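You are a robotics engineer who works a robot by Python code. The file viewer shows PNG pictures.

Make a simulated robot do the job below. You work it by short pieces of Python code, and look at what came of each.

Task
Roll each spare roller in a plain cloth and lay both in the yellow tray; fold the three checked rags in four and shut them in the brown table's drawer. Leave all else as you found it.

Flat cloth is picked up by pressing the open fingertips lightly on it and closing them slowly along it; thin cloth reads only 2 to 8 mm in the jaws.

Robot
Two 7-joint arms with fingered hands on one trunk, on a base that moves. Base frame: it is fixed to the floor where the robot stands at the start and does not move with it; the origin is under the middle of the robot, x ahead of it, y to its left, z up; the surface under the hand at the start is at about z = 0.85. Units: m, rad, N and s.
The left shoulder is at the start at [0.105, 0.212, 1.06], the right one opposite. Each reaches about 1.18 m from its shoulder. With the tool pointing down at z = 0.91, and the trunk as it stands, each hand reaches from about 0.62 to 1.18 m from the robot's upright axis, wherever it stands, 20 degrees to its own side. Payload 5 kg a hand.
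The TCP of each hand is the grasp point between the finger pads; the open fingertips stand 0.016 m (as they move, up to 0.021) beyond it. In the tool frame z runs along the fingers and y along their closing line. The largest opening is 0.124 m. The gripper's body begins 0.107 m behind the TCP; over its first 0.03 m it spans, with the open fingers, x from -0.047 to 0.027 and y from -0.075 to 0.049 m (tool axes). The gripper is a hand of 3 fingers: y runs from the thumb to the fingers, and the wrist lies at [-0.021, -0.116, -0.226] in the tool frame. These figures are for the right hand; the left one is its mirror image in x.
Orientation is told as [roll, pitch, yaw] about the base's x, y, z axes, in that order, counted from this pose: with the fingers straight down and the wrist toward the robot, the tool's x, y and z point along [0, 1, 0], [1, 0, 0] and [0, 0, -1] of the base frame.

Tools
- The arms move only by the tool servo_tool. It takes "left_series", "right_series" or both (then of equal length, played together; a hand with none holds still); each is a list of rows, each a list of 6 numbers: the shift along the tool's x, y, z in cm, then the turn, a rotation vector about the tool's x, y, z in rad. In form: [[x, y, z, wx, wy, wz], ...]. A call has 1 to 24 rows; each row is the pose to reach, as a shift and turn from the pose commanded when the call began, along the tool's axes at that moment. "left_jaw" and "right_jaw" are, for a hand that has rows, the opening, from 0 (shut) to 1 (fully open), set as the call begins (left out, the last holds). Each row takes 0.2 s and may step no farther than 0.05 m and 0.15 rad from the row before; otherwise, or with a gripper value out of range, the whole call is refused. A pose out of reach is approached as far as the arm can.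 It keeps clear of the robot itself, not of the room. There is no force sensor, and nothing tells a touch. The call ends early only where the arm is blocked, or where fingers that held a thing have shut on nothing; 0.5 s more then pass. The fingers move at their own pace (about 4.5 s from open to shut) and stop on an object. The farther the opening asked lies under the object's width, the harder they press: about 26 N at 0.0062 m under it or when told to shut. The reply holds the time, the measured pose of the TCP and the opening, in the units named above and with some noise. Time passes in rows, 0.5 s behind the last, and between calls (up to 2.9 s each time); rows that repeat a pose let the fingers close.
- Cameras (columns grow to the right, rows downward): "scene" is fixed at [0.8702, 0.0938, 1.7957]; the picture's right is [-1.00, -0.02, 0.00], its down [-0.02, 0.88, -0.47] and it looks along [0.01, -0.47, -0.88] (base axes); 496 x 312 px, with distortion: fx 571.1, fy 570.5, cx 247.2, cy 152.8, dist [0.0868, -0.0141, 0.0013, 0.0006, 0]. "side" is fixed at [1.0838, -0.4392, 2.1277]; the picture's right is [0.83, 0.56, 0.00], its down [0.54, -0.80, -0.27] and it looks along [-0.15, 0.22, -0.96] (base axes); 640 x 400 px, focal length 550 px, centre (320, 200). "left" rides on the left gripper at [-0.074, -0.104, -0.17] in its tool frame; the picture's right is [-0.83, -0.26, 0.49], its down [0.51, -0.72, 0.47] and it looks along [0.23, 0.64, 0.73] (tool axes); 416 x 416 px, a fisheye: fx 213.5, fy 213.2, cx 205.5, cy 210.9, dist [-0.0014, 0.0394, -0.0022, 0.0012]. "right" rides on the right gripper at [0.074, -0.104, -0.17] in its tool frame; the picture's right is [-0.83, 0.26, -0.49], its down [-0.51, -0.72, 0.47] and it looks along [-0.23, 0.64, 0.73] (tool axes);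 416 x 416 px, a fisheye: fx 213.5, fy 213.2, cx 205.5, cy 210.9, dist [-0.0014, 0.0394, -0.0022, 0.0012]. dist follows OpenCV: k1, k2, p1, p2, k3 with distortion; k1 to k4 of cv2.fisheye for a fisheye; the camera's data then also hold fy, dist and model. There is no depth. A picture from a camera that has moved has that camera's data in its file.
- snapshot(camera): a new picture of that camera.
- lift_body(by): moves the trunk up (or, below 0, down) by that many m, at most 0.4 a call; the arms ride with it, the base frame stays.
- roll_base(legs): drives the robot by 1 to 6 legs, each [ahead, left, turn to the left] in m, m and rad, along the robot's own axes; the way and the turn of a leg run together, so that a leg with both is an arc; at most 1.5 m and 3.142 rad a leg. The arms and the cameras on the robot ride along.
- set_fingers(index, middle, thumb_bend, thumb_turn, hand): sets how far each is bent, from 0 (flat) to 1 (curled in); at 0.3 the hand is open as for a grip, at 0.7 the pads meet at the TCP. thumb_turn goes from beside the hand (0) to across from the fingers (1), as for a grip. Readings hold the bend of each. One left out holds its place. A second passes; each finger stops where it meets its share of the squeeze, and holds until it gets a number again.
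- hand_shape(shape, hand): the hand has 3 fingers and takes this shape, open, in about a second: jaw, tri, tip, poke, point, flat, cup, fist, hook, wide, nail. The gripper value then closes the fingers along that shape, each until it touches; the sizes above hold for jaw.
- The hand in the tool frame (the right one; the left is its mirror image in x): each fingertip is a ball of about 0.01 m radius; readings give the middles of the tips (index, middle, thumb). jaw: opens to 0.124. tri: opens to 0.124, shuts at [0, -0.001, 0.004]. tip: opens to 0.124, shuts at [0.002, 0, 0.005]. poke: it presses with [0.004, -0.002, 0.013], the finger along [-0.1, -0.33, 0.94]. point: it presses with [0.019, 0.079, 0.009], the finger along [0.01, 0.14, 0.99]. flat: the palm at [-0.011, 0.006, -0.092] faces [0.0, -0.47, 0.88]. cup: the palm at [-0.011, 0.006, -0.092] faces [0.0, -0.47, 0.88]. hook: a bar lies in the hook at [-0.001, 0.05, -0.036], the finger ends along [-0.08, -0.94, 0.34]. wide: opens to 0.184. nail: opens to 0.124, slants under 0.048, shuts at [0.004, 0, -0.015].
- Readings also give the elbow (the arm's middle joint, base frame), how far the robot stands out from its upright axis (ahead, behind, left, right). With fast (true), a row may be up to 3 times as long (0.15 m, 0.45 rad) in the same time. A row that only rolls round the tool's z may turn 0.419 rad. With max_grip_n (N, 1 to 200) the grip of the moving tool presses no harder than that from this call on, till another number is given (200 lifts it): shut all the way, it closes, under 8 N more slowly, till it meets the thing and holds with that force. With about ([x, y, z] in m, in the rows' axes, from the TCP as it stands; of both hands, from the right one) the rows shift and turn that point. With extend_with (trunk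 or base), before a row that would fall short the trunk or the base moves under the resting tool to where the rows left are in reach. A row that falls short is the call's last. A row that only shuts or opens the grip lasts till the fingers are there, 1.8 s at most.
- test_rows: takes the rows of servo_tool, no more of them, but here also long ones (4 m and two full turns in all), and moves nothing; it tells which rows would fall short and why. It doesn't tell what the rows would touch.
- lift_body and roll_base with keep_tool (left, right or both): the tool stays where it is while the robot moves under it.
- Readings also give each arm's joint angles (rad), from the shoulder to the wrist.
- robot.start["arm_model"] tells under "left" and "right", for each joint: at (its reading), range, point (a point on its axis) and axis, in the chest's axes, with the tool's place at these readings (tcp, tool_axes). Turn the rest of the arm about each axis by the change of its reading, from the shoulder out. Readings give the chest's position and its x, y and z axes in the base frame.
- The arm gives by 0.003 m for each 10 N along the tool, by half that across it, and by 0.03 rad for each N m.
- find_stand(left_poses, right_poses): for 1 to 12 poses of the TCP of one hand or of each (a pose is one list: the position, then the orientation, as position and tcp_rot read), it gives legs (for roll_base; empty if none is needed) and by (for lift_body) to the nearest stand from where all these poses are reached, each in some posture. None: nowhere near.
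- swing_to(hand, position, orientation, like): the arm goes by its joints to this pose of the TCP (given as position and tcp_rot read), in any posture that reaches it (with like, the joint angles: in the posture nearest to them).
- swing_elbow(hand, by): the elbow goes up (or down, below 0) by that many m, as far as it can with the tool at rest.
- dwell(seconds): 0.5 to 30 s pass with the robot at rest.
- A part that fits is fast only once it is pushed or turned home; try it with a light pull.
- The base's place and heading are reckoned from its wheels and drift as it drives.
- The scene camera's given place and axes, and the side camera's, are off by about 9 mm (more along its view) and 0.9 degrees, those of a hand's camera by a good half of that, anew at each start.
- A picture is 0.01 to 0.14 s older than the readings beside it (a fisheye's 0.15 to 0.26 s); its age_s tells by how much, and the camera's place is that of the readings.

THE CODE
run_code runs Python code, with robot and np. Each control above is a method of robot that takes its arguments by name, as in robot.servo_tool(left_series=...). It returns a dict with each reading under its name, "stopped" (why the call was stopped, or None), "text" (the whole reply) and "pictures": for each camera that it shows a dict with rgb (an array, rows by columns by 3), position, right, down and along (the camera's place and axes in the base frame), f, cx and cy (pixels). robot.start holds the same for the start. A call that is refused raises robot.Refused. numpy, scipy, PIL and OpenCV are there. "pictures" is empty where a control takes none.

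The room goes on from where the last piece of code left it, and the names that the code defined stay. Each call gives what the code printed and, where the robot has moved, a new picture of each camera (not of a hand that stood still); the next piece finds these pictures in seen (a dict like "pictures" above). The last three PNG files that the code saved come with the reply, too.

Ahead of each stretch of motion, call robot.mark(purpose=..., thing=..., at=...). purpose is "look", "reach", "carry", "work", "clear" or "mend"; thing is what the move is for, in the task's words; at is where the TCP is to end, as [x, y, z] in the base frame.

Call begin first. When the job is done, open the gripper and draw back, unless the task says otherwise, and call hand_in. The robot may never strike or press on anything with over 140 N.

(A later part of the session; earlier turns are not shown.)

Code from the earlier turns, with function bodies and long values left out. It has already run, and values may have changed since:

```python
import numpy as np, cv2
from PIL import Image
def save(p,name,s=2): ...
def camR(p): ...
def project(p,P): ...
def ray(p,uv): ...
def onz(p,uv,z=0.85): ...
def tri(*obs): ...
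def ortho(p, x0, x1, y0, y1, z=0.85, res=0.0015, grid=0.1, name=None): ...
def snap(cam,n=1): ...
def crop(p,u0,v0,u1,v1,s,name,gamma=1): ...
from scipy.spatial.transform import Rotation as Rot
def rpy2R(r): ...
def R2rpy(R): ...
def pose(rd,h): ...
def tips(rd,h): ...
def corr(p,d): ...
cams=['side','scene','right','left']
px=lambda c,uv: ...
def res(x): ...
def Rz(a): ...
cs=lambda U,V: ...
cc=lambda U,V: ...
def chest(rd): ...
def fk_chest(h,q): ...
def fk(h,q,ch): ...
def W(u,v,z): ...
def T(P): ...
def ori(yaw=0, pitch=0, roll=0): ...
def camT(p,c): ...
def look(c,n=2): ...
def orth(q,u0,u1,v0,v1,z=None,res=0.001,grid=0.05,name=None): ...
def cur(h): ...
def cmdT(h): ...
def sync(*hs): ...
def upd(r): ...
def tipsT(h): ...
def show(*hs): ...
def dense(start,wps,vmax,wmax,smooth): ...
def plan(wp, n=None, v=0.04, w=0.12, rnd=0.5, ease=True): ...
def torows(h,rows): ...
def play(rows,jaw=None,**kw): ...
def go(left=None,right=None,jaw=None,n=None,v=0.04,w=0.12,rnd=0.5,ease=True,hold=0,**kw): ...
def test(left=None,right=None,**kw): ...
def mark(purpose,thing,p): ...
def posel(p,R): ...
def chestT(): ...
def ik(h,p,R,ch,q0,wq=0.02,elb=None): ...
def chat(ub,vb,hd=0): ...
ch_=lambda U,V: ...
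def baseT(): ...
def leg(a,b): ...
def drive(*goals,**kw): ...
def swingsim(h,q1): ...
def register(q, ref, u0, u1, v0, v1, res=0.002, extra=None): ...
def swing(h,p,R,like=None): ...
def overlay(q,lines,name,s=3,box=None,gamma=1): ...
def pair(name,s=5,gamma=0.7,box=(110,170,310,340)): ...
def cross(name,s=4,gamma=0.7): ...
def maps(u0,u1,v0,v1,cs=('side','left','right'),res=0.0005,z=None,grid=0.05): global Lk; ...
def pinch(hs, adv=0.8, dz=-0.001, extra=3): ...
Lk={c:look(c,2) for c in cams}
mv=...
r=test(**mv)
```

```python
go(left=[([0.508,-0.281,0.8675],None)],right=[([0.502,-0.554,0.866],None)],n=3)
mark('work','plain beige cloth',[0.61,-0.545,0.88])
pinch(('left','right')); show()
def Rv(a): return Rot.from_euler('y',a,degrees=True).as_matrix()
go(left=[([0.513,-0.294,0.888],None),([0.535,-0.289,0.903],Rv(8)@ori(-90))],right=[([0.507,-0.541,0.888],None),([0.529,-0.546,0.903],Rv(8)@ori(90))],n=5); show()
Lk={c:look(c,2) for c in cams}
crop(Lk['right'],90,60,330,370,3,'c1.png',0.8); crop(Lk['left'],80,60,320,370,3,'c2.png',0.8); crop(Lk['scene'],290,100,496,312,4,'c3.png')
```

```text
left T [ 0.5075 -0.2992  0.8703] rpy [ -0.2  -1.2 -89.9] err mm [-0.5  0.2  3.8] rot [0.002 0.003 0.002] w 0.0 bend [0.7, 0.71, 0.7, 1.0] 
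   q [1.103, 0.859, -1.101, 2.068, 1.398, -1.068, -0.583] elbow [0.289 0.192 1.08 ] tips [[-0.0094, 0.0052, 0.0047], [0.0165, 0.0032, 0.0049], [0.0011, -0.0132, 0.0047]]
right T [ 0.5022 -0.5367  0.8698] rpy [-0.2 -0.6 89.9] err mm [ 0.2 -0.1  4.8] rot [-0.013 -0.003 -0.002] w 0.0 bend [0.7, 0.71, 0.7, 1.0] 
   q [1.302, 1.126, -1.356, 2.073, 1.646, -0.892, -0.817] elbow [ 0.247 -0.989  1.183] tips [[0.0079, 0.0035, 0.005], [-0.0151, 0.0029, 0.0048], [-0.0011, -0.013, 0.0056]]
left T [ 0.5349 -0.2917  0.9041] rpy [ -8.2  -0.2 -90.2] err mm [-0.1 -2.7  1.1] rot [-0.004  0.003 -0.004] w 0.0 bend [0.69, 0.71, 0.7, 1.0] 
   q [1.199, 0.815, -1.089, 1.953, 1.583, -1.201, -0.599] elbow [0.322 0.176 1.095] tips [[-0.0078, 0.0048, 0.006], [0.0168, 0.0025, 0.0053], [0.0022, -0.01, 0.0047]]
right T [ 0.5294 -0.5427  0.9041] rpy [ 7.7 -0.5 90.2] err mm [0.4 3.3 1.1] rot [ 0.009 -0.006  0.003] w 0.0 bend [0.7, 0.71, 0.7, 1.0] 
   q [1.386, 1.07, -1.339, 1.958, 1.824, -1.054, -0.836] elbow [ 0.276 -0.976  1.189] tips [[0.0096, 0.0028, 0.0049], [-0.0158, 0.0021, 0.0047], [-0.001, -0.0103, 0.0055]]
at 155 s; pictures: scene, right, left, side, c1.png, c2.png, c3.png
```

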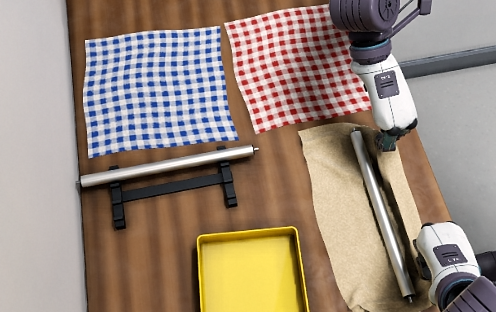

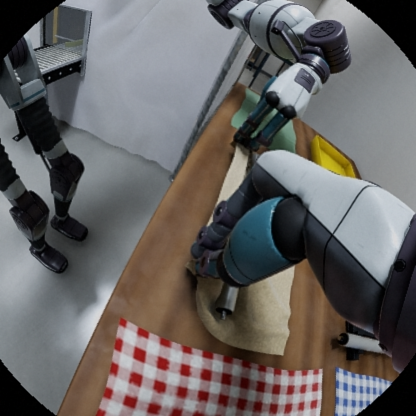

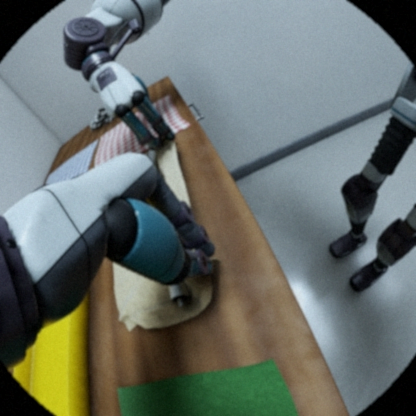

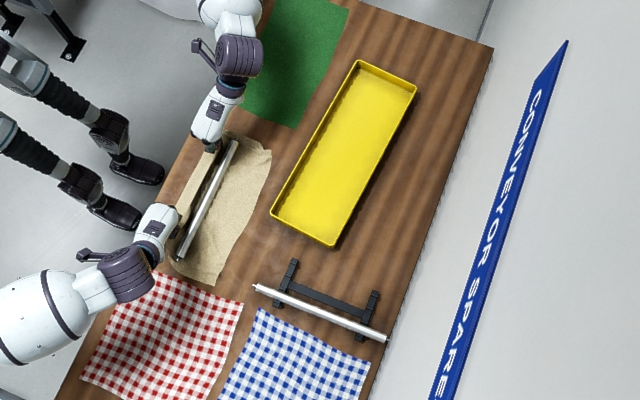

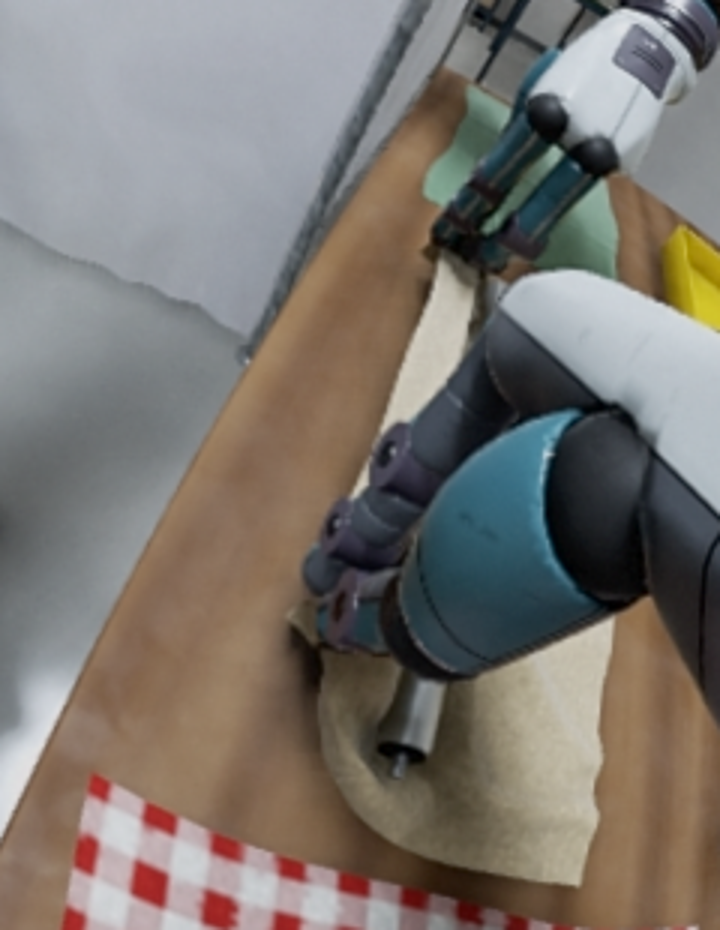

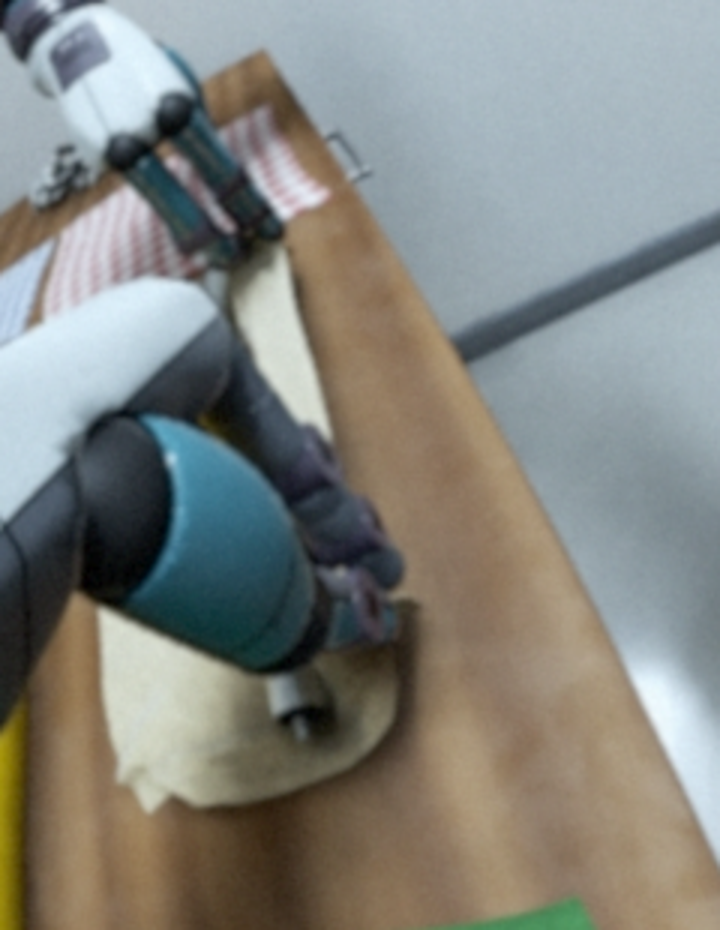

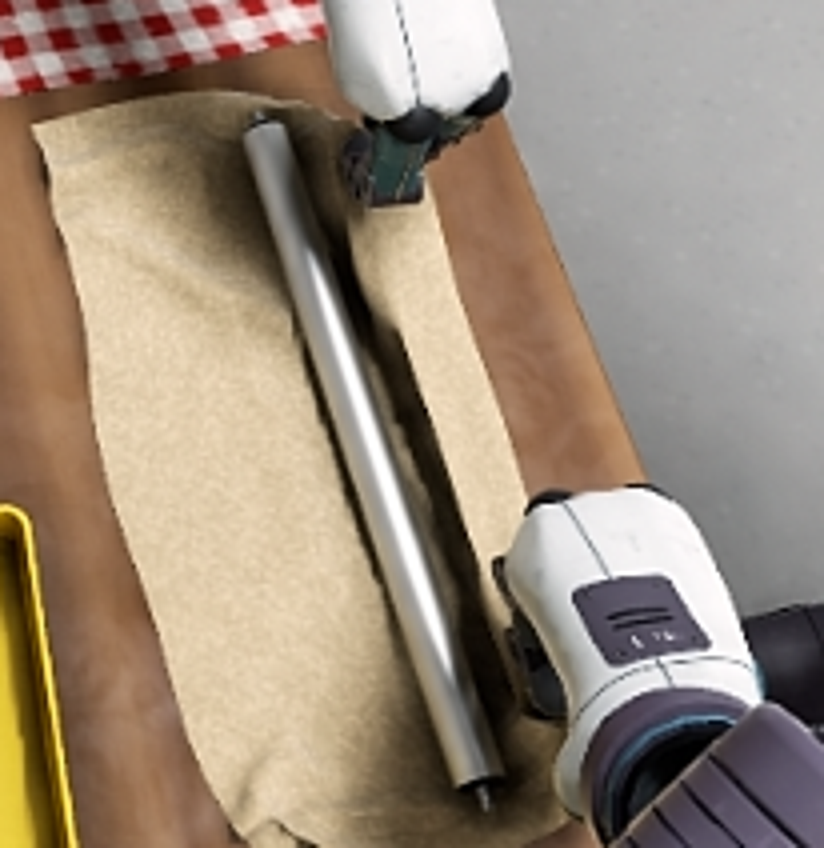

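```python
mv=dict(left=[([0.556,-0.2925,0.906],Rv(22)@ori(-90)),([0.578,-0.2925,0.901],Rv(35)@ori(-90))],right=[([0.550,-0.542,0.906],Rv(22)@ori(90)),([0.572,-0.542,0.901],Rv(35)@ori(90))])
r=test(**mv,v=0.015,w=0.1)
if 'fall short' not in r['text']:
    go(**mv,v=0.015,w=0.1); show()
    crop(look('scene'),290,100,496,312,4,'c3.png')
    for h in('left','right'): upd(robot.set_fingers(middle=0.55,hand=h))
    show()
    Lk={c:look(c,2) for c in cams}
    cross('c1.png'); crop(Lk['scene'],290,100,496,312,4,'c2.png')
```

```text
7 rows: every row is in reach
left fingertips at the last pose, as now bent (base frame): [[0.619, -0.172, 0.901], [0.639, -0.165, 0.887], [0.625, -0.155, 0.897]]
right fingertips at the last pose, as now bent (base frame): [[0.662, -0.408, 0.903], [0.683, -0.404, 0.888], [0.673, -0.419, 0.896]]
left T [ 0.578  -0.2939  0.9021] rpy [-35.   -0.1 -90.1] err mm [-0.  -1.4  1.1] rot [-0.002  0.    -0.002] w 0.0 bend [0.69, 0.71, 0.7, 1.0] 
   q [1.271, 0.618, -1.098, 1.506, 1.913, -1.508, -0.625] elbow [0.382 0.101 1.081] tips [[-0.0072, 0.0044, 0.0045], [0.0168, 0.0025, 0.0053], [0.0022, -0.01, 0.0047]]
right T [ 0.5722 -0.5408  0.9017] rpy [35.   0.1 90. ] err mm [0.2 1.2 0.7] rot [-0.002  0.     0.001] w 0.0 bend [0.7, 0.71, 0.7, 1.0] 
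   q [1.438, 0.831, -1.368, 1.513, 2.129, -1.438, -0.82] elbow [ 0.361 -0.902  1.16 ] tips [[0.0102, 0.0016, 0.0044], [-0.0158, 0.0021, 0.0047], [-0.0007, -0.0101, 0.0042]]
left T [ 0.5781 -0.293   0.901 ] rpy [-35.   -0.2 -90.1] err mm [ 0.1 -0.5  0. ] rot [-0.004  0.    -0.002] w 0.0067 bend [0.73, 0.55, 0.71, 1.0] 
   q [1.269, 0.618, -1.096, 1.504, 1.913, -1.508, -0.628] elbow [0.382 0.103 1.081] tips [[-0.0087, -0.006, 0.0007], [0.0149, 0.0324, 0.0055], [0.0084, 0.0083, -0.0032]]
right T [ 0.5725 -0.5406  0.9009] rpy [35.   0.1 90. ] err mm [ 0.5  1.4 -0.1] rot [-0.002  0.     0.001] w 0.0056 bend [0.72, 0.55, 0.72, 1.0] 
   q [1.436, 0.831, -1.368, 1.513, 2.129, -1.438, -0.82] elbow [ 0.36  -0.902  1.159] tips [[0.0091, -0.0052, 0.0025], [-0.016, 0.0331, 0.0052], [-0.0058, 0.0084, -0.0026]]
at 160 s; pictures: scene, right, left, side, c3.png, c1.png, c2.png
```

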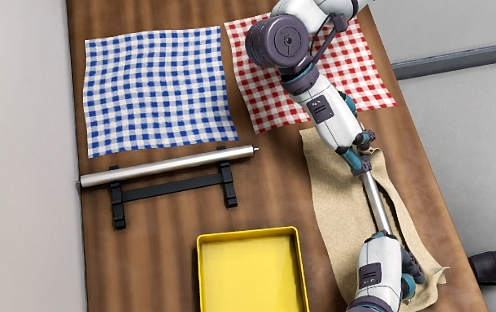

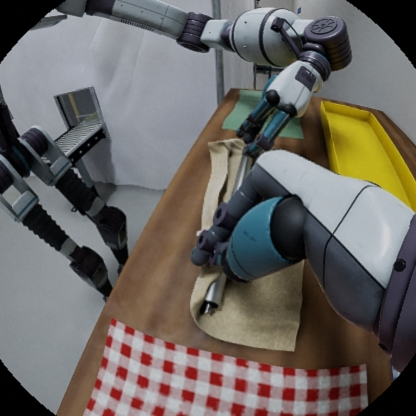

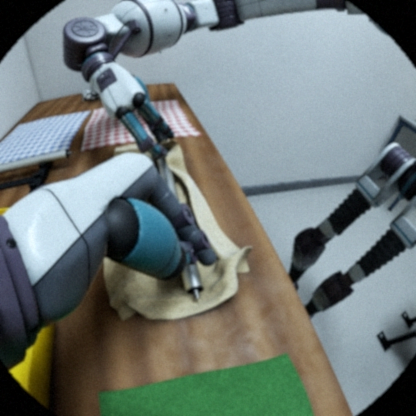

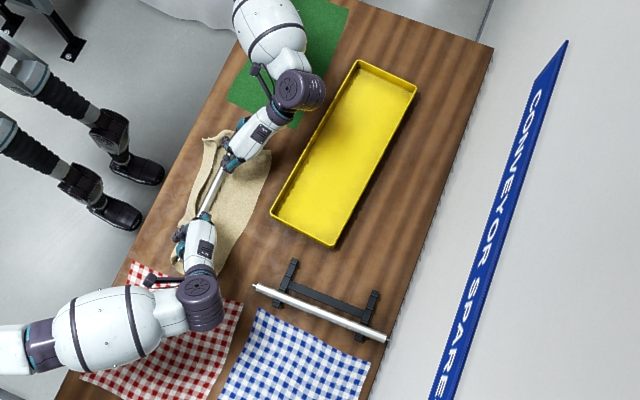

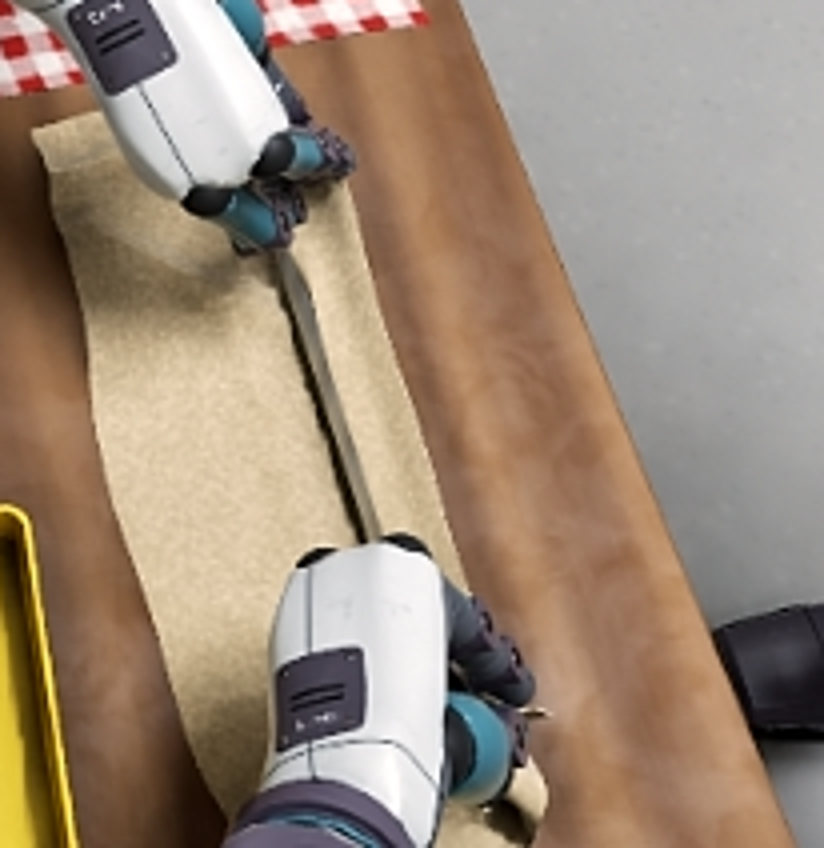

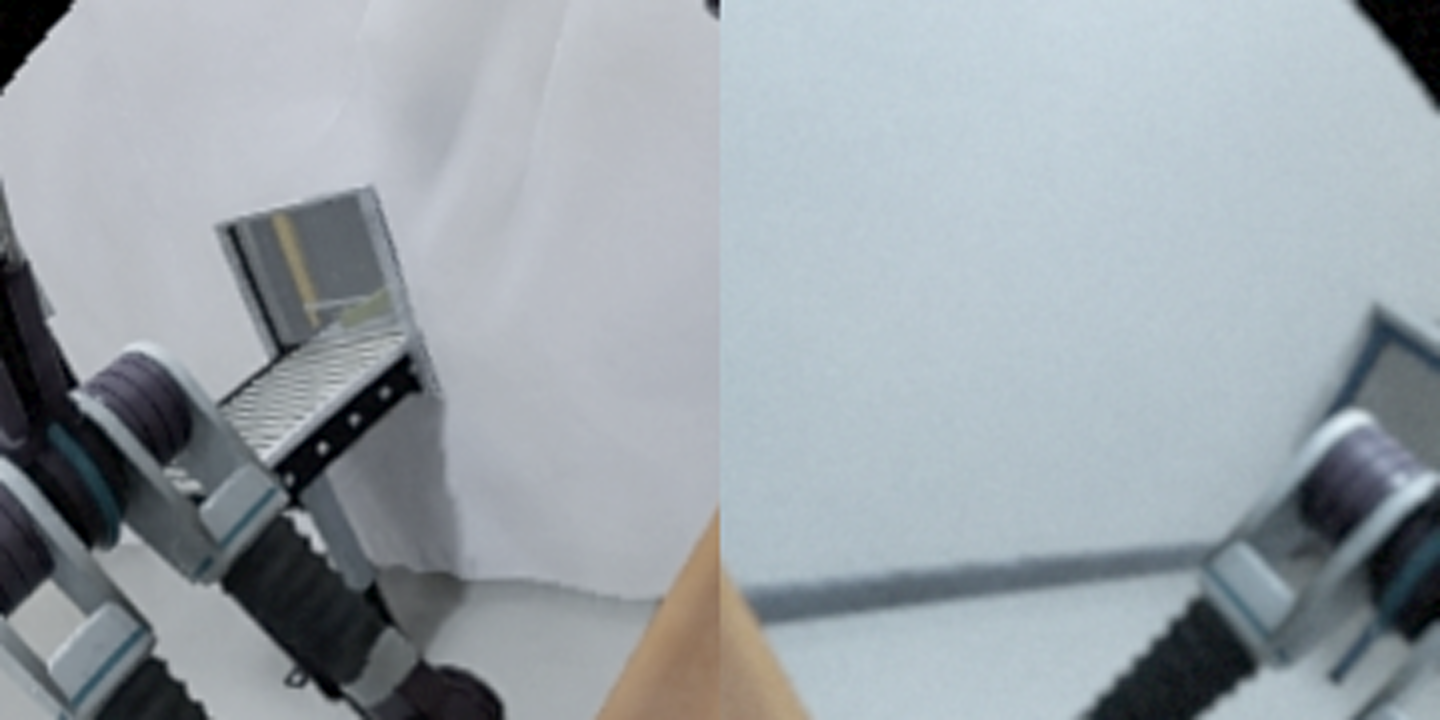

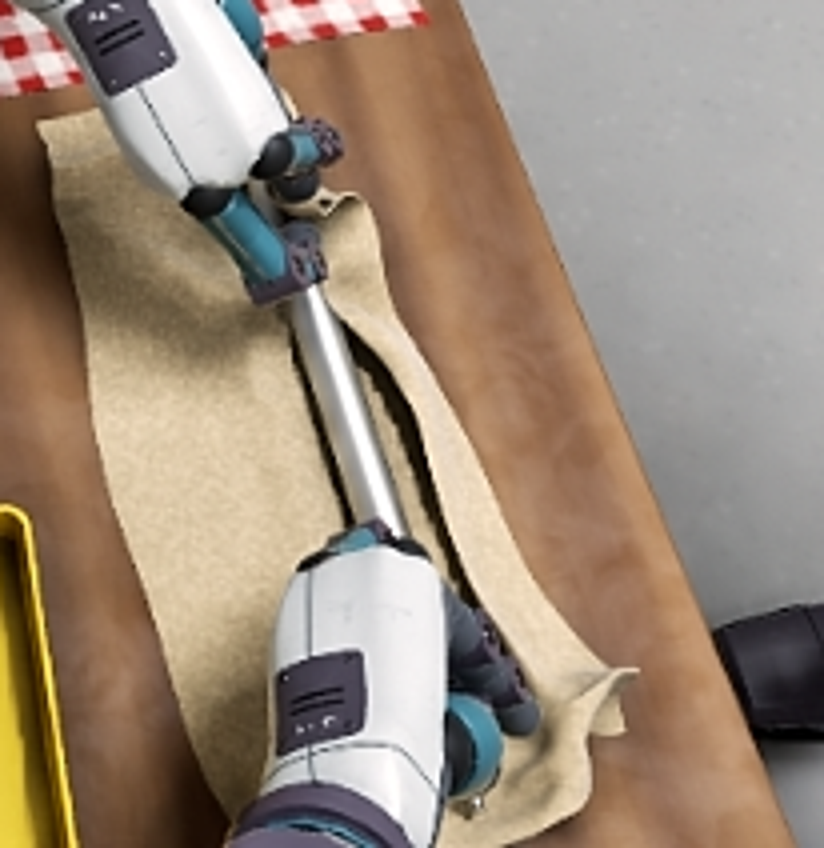

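```python
mark('mend','plain beige cloth',[0.52,-0.555,0.90])
go(left=[([0.575,-0.29,0.925],Rv(22)@ori(-90)),([0.52,-0.265,0.95],ori(-90,1))],right=[([0.57,-0.545,0.925],Rv(22)@ori(90)),([0.515,-0.57,0.95],ori(90,1))],w=0.13)
for h in('left','right'): upd(robot.hand_shape(shape='tip',hand=h))
show()
maps(0.45,0.70,-0.65,-0.18,cs=('side','left','right'),res=0.0004)
```

```text
left T [ 0.5203 -0.2659  0.9504] rpy [ -0.1  -1.2 -89.9] err mm [ 0.3 -0.9  0.4] rot [-0.004  0.001  0.002] w 0.1132 bend [0.32, 0.93, 0.34, 0.97] 
   q [1.194, 0.93, -1.033, 2.114, 1.538, -1.147, -0.581] elbow [0.29  0.216 1.123] tips [[-0.0012, 0.0665, 0.0037], [0.0128, -0.0031, -0.0566], [-0.0006, -0.0722, 0.002]]
right T [ 0.5156 -0.5687  0.9502] rpy [ 0.  -1.  89.9] err mm [0.6 1.3 0.2] rot [-0.     0.    -0.001] w 0.1075 bend [0.33, 0.91, 0.34, 0.99] 
   q [1.396, 1.199, -1.293, 2.096, 1.794, -0.998, -0.85] elbow [ 0.231 -1.006  1.221] tips [[0.0029, 0.067, 0.0042], [-0.0128, -0.0045, -0.0529], [-0.0015, -0.0631, 0.004]]
at 164 s; pictures: scene, right, left, side, o0.png, o1.png, o2.png
```

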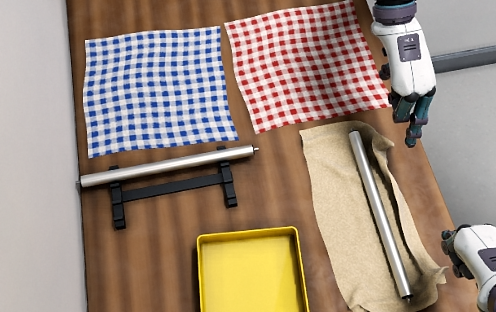

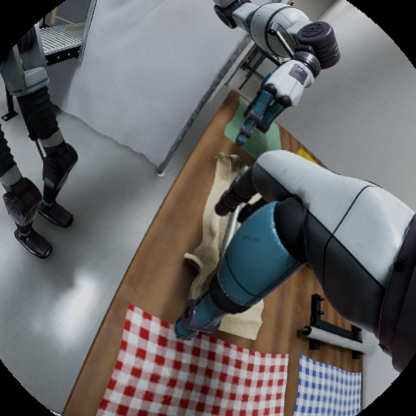

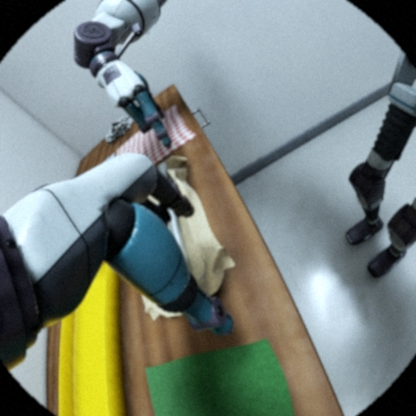

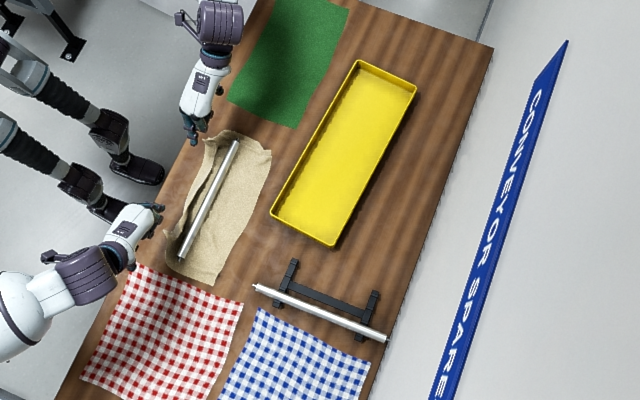

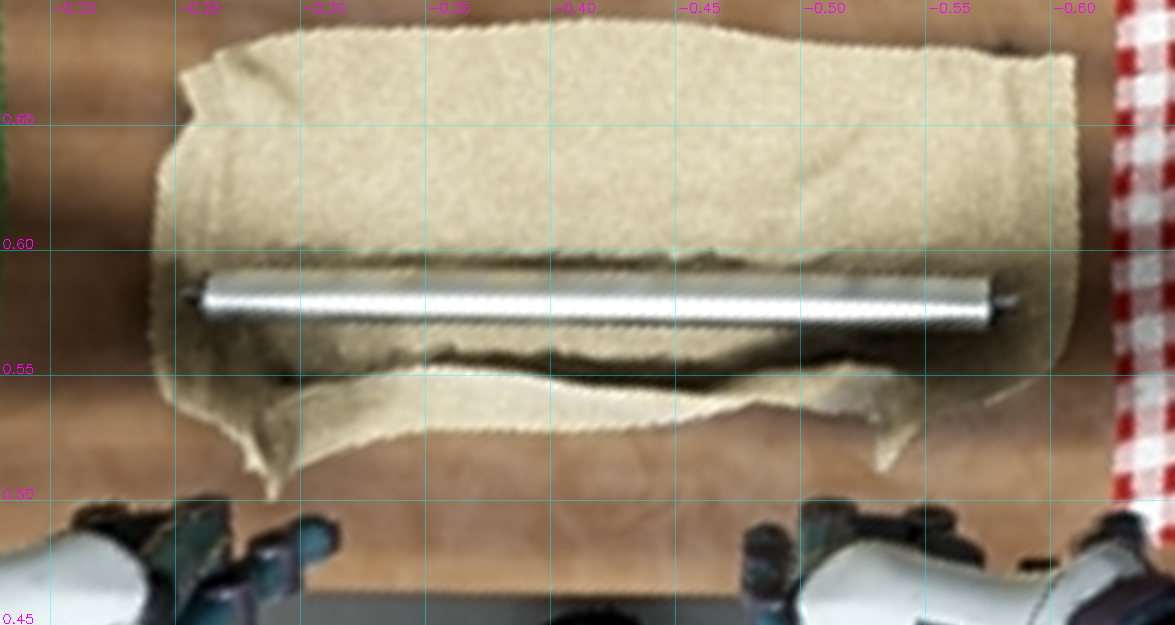

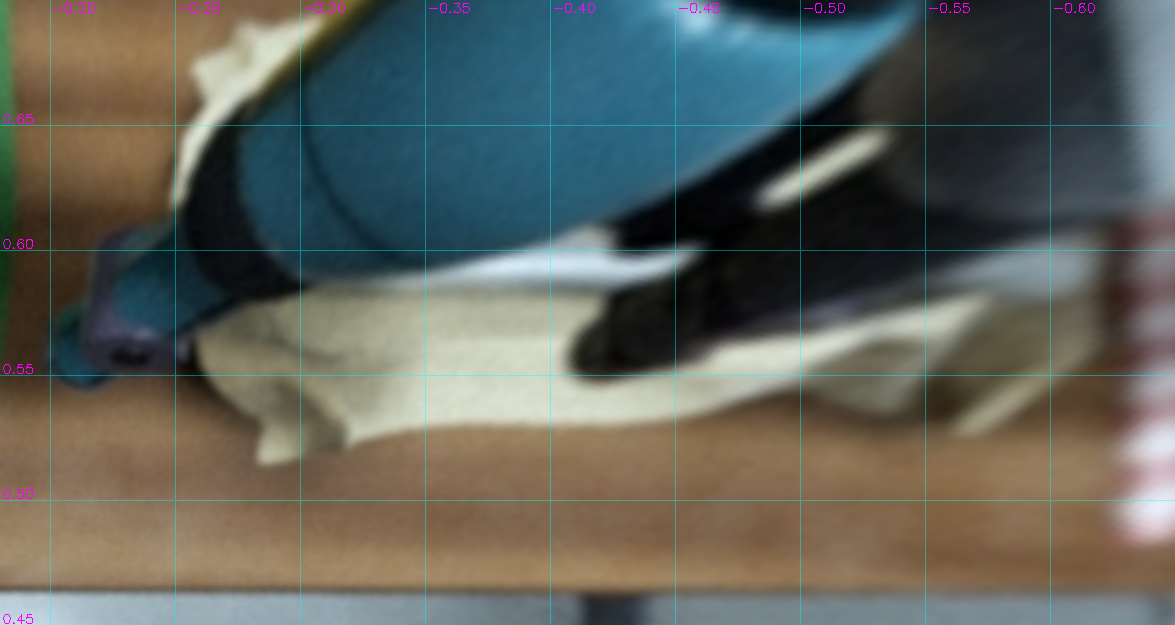

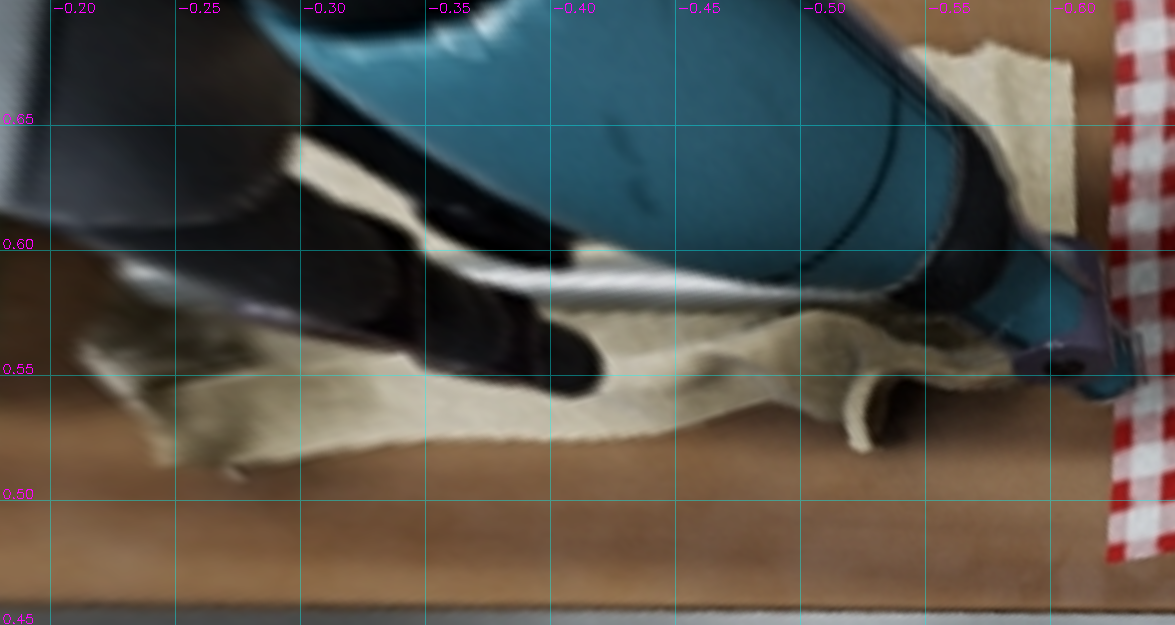

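```python
go(left=[([0.518,-0.288,0.91],ori(-90,0.5)),([0.517,-0.291,0.8695],None)],right=[([0.521,-0.54,0.91],ori(90,0.5)),([0.523,-0.537,0.869],None)],n=13,jaw=0.038); show()
pair('c1.png',s=4); crop(look('scene'),290,100,496,312,4,'c2.png')
```

```text
left T [ 0.5171 -0.292   0.8695] rpy [ -0.1  -0.6 -90. ] err mm [ 0.1 -1.  -0. ] rot [-0.002  0.002  0.   ] w 0.0362 bend [0.57, 0.93, 0.58, 1.0] 
   q [1.122, 0.864, -1.112, 2.051, 1.412, -1.068, -0.602] elbow [0.292 0.194 1.085] tips [[-0.0007, 0.0277, 0.0048], [0.0126, -0.0038, -0.0569], [0.0004, -0.03, 0.0047]]
right T [ 0.5232 -0.5357  0.8691] rpy [ 0.2 -0.5 89.9] err mm [0.2 1.3 0.1] rot [-0.001  0.003 -0.001] w 0.036 bend [0.57, 0.93, 0.58, 1.0] 
   q [1.333, 1.094, -1.368, 2.023, 1.676, -0.908, -0.838] elbow [ 0.261 -0.982  1.181] tips [[0.0017, 0.0284, 0.0049], [-0.0132, -0.0052, -0.0564], [-0.0004, -0.0301, 0.0043]]
at 169 s; pictures: scene, right, left, side, c1.png, c2.png
```

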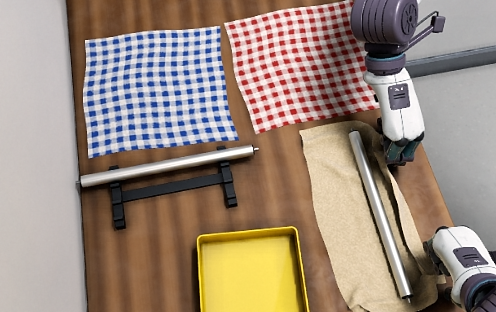

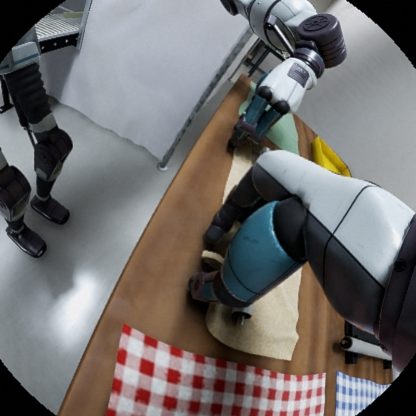

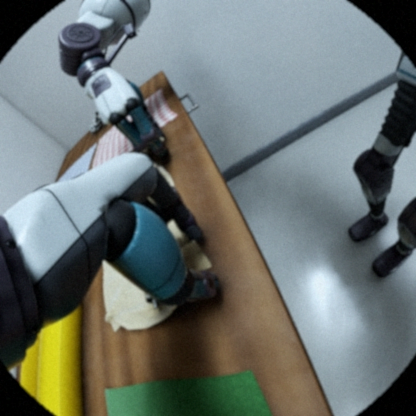

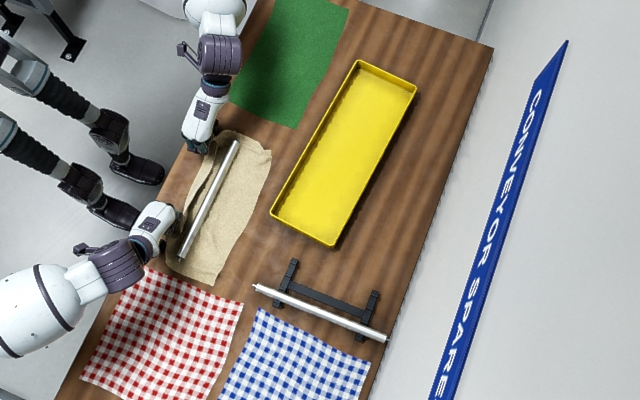

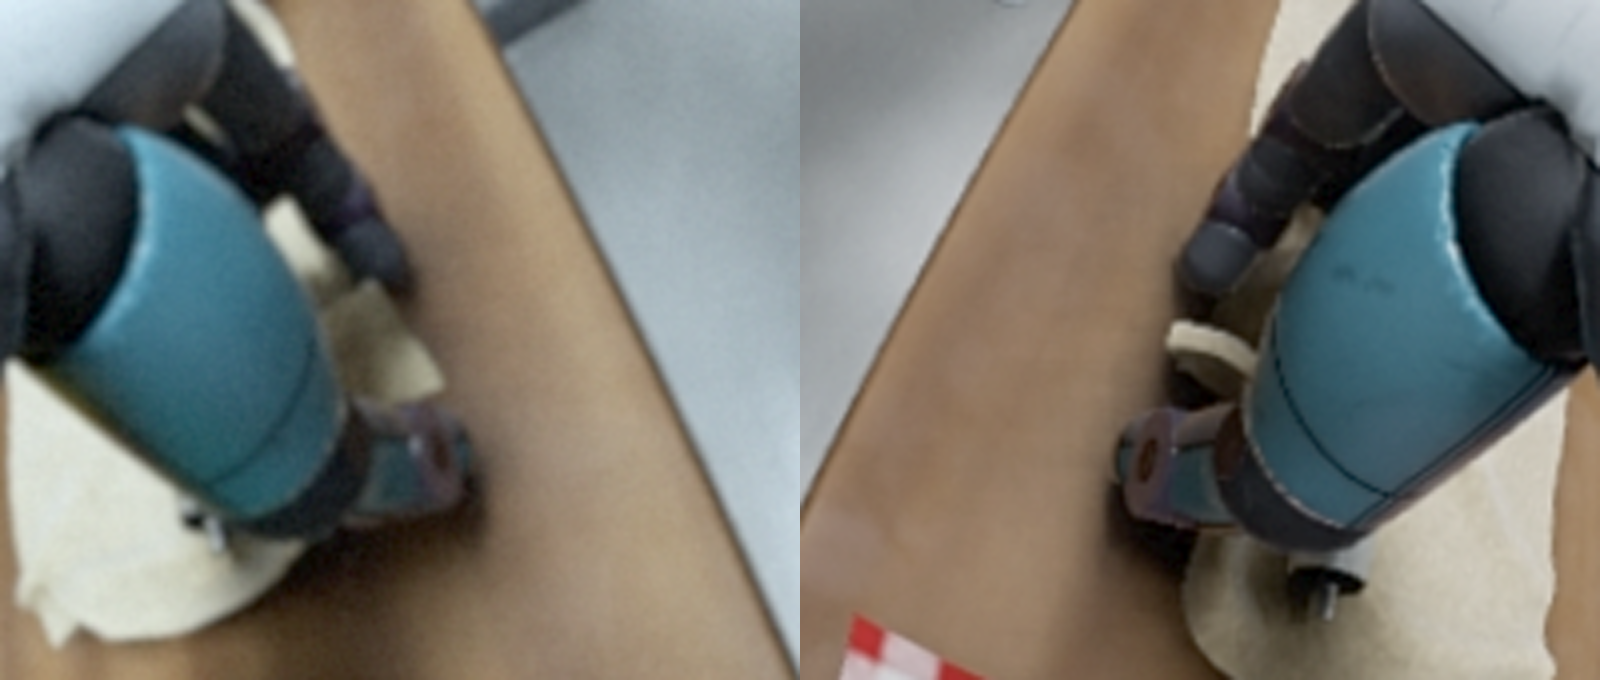

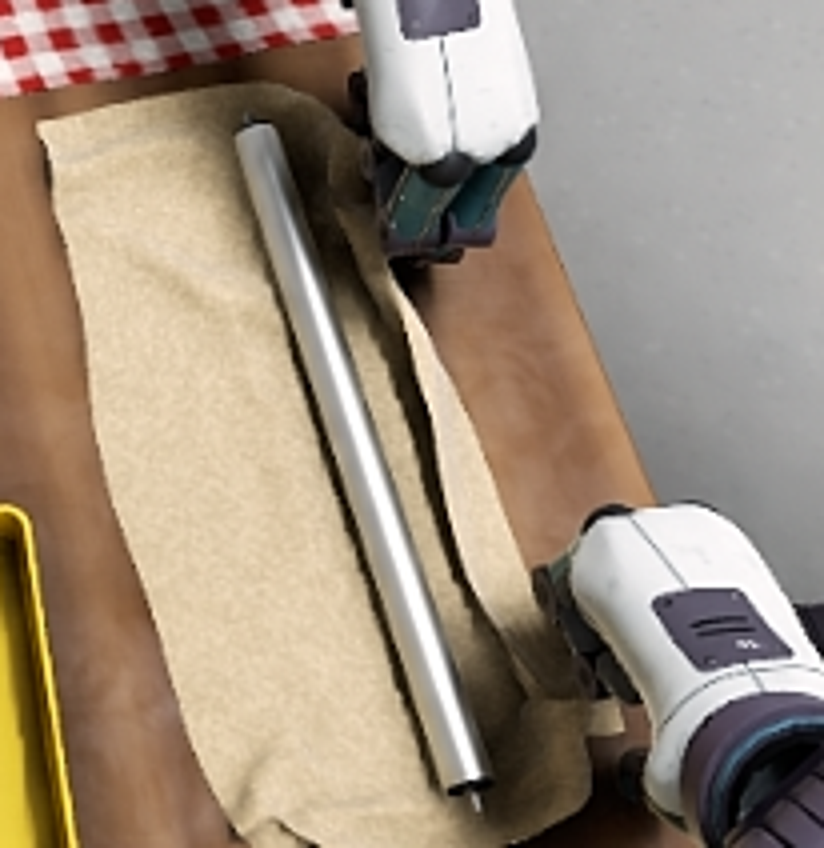

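```python
go(left=[([0.520,-0.291,0.869],None)],right=[([0.529,-0.537,0.8683],None)],n=1,hold=6,jaw=0.0); show()
mark('work','plain beige cloth',[0.61,-0.54,0.885])
go(left=[([0.521,-0.289,0.888],None),([0.54,-0.289,0.905],Rv(8)@ori(-90))],right=[([0.526,-0.539,0.888],None),([0.538,-0.539,0.905],Rv(8)@ori(90))],n=5); show()
pair('c1.png',s=4); crop(look('scene'),290,100,496,312,4,'c2.png')
```

```text
left T [ 0.5199 -0.2916  0.8703] rpy [ -0.1  -0.6 -90. ] err mm [-0.1 -0.6  1.3] rot [-0.002  0.002  0.   ] w 0.0 bend [0.65, 0.93, 0.7, 1.0] 
   q [1.126, 0.862, -1.11, 2.044, 1.417, -1.072, -0.606] elbow [0.293 0.193 1.085] tips [[-0.0038, 0.0079, 0.0063], [0.0129, -0.0042, -0.0577], [0.0001, -0.0109, 0.0051]]
right T [ 0.5289 -0.5359  0.8686] rpy [ 0.2 -0.5 89.9] err mm [-0.1  1.1  0.3] rot [-0.001  0.003 -0.001] w 0.0 bend [0.67, 0.94, 0.7, 1.0] 
   q [1.335, 1.087, -1.365, 2.005, 1.681, -0.915, -0.845] elbow [ 0.264 -0.979  1.18 ] tips [[0.0025, 0.0068, 0.0062], [-0.0131, -0.0052, -0.0576], [0.0001, -0.0111, 0.0042]]
left T [ 0.5403 -0.2896  0.9052] rpy [ -8.1  -0.2 -90. ] err mm [ 0.3 -0.6  0.2] rot [-0.003  0.001  0.   ] w 0.0 bend [0.66, 1.0, 0.7, 1.0] 
   q [1.201, 0.812, -1.082, 1.943, 1.587, -1.206, -0.604] elbow [0.323 0.176 1.095] tips [[-0.0035, 0.0069, 0.0058], [0.0136, -0.0026, -0.0717], [0.0005, -0.0096, 0.0057]]
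right T [ 0.5382 -0.5376  0.9055] rpy [ 7.9  0.1 90. ] err mm [0.2 1.4 0.5] rot [-0.001 -0.002  0.001] w 0.0 bend [0.67, 1.0, 0.7, 1.0] 
   q [1.391, 1.047, -1.33, 1.939, 1.813, -1.073, -0.817] elbow [ 0.286 -0.97   1.185] tips [[0.0025, 0.0068, 0.0062], [-0.0121, -0.0031, -0.07], [-0.0001, -0.0103, 0.0044]]
at 173 s; pictures: scene, right, left, side, c1.png, c2.png
```

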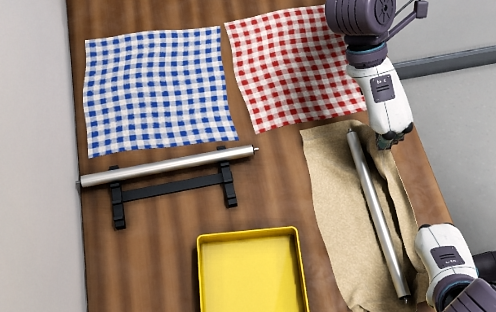

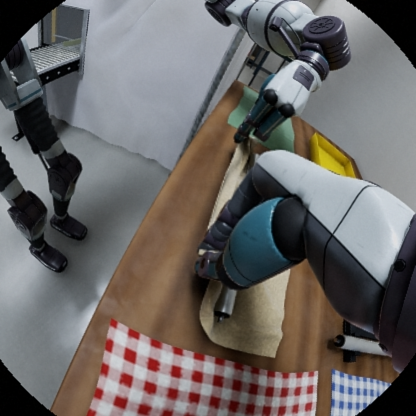

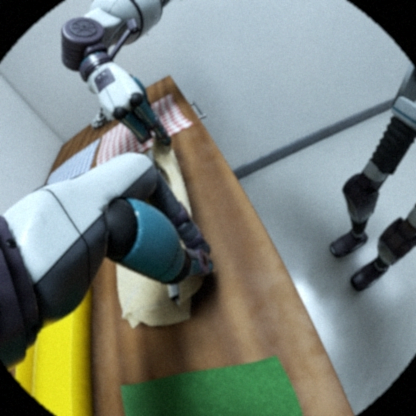

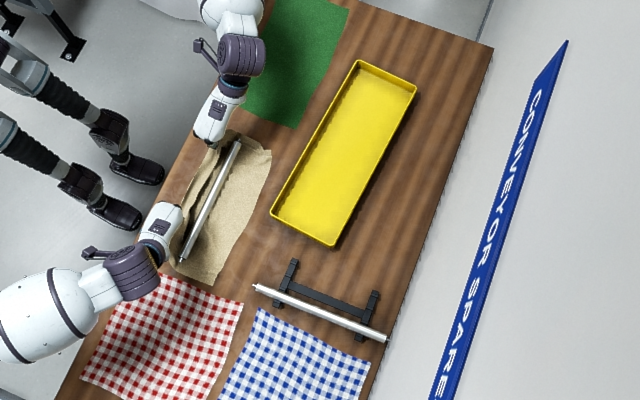

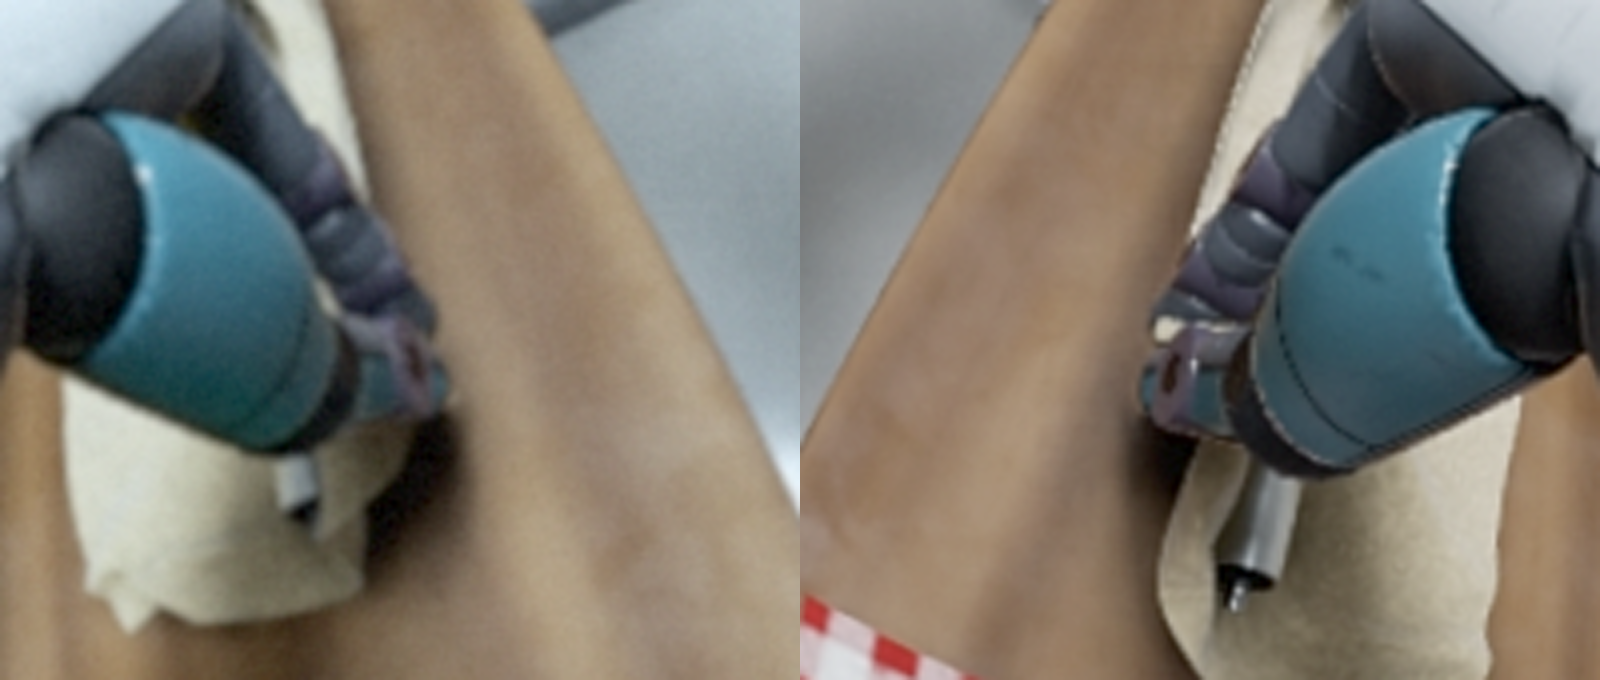

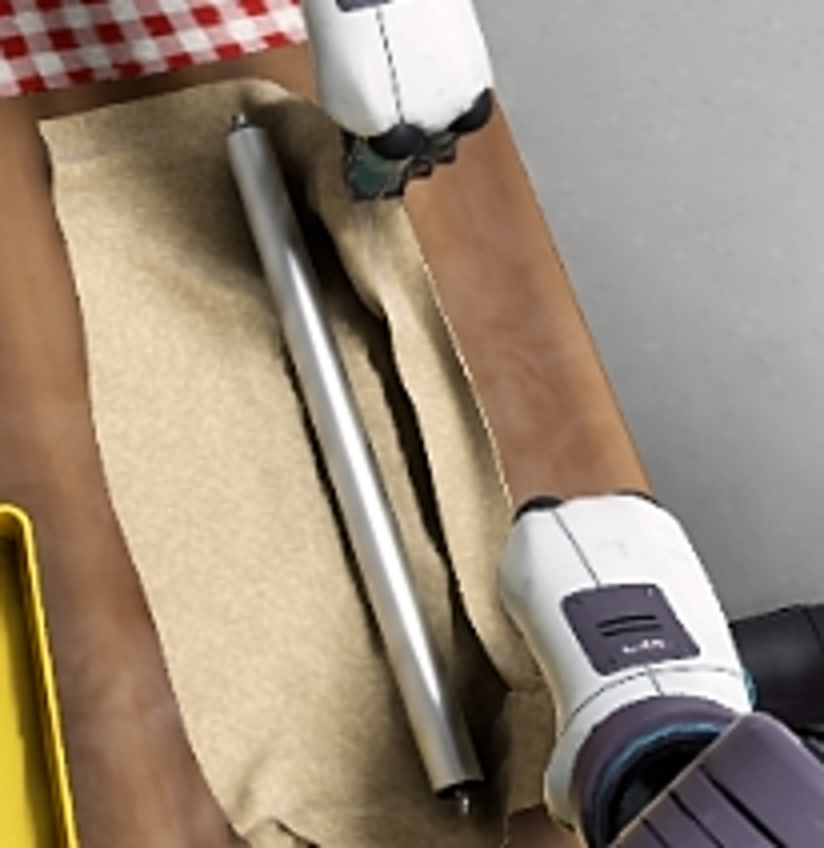

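```python
go(left=[([0.568,-0.288,0.918],Rv(20)@ori(-90)),([0.605,-0.288,0.91],Rv(32)@ori(-90)),([0.628,-0.288,0.886],Rv(38)@ori(-90))],
   right=[([0.564,-0.540,0.918],Rv(20)@ori(90)),([0.60,-0.540,0.91],Rv(32)@ori(90)),([0.623,-0.540,0.886],Rv(38)@ori(90))],v=0.013,w=0.1); show()
Lk={c:look(c,2) for c in cams}
crop(Lk['scene'],290,100,496,312,4,'c2.png'); orth(Lk['side'],0.5,0.72,-0.65,-0.18,res=0.0004,name='o0.png')
Image.fromarray(cv2.resize(np.hstack([Lk['left']['rgb'][70:350,100:300],Lk['right']['rgb'][70:350,120:320]]),None,fx=4,fy=4,interpolation=cv2.INTER_CUBIC)).save('c1.png')
```

```text
left T [ 0.6281 -0.2886  0.8859] rpy [-37.8   0.  -89.9] err mm [ 0.1 -0.6 -0.1] rot [ 0.    -0.003  0.002] w 0.0 bend [0.67, 1.0, 0.7, 1.0] 
   q [1.314, 0.525, -1.107, 1.274, 1.932, -1.588, -0.714] elbow [0.409 0.063 1.082] tips [[-0.0036, 0.0065, 0.006], [0.0136, -0.0026, -0.0717], [0.0022, -0.0107, 0.0048]]
right T [ 0.6231 -0.5386  0.8859] rpy [37.9  0.1 89.8] err mm [ 0.1  1.4 -0.1] rot [-0.002 -0.001 -0.003] w 0.0 bend [0.68, 1.0, 0.7, 1.0] 
   q [1.449, 0.709, -1.358, 1.281, 2.143, -1.538, -0.878] elbow [ 0.396 -0.857  1.146] tips [[0.0025, 0.0068, 0.0062], [-0.0121, -0.0031, -0.07], [-0.0003, -0.0111, 0.0035]]
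at 178 s; pictures: scene, right, left, side, c2.png, o0.png, c1.png
```

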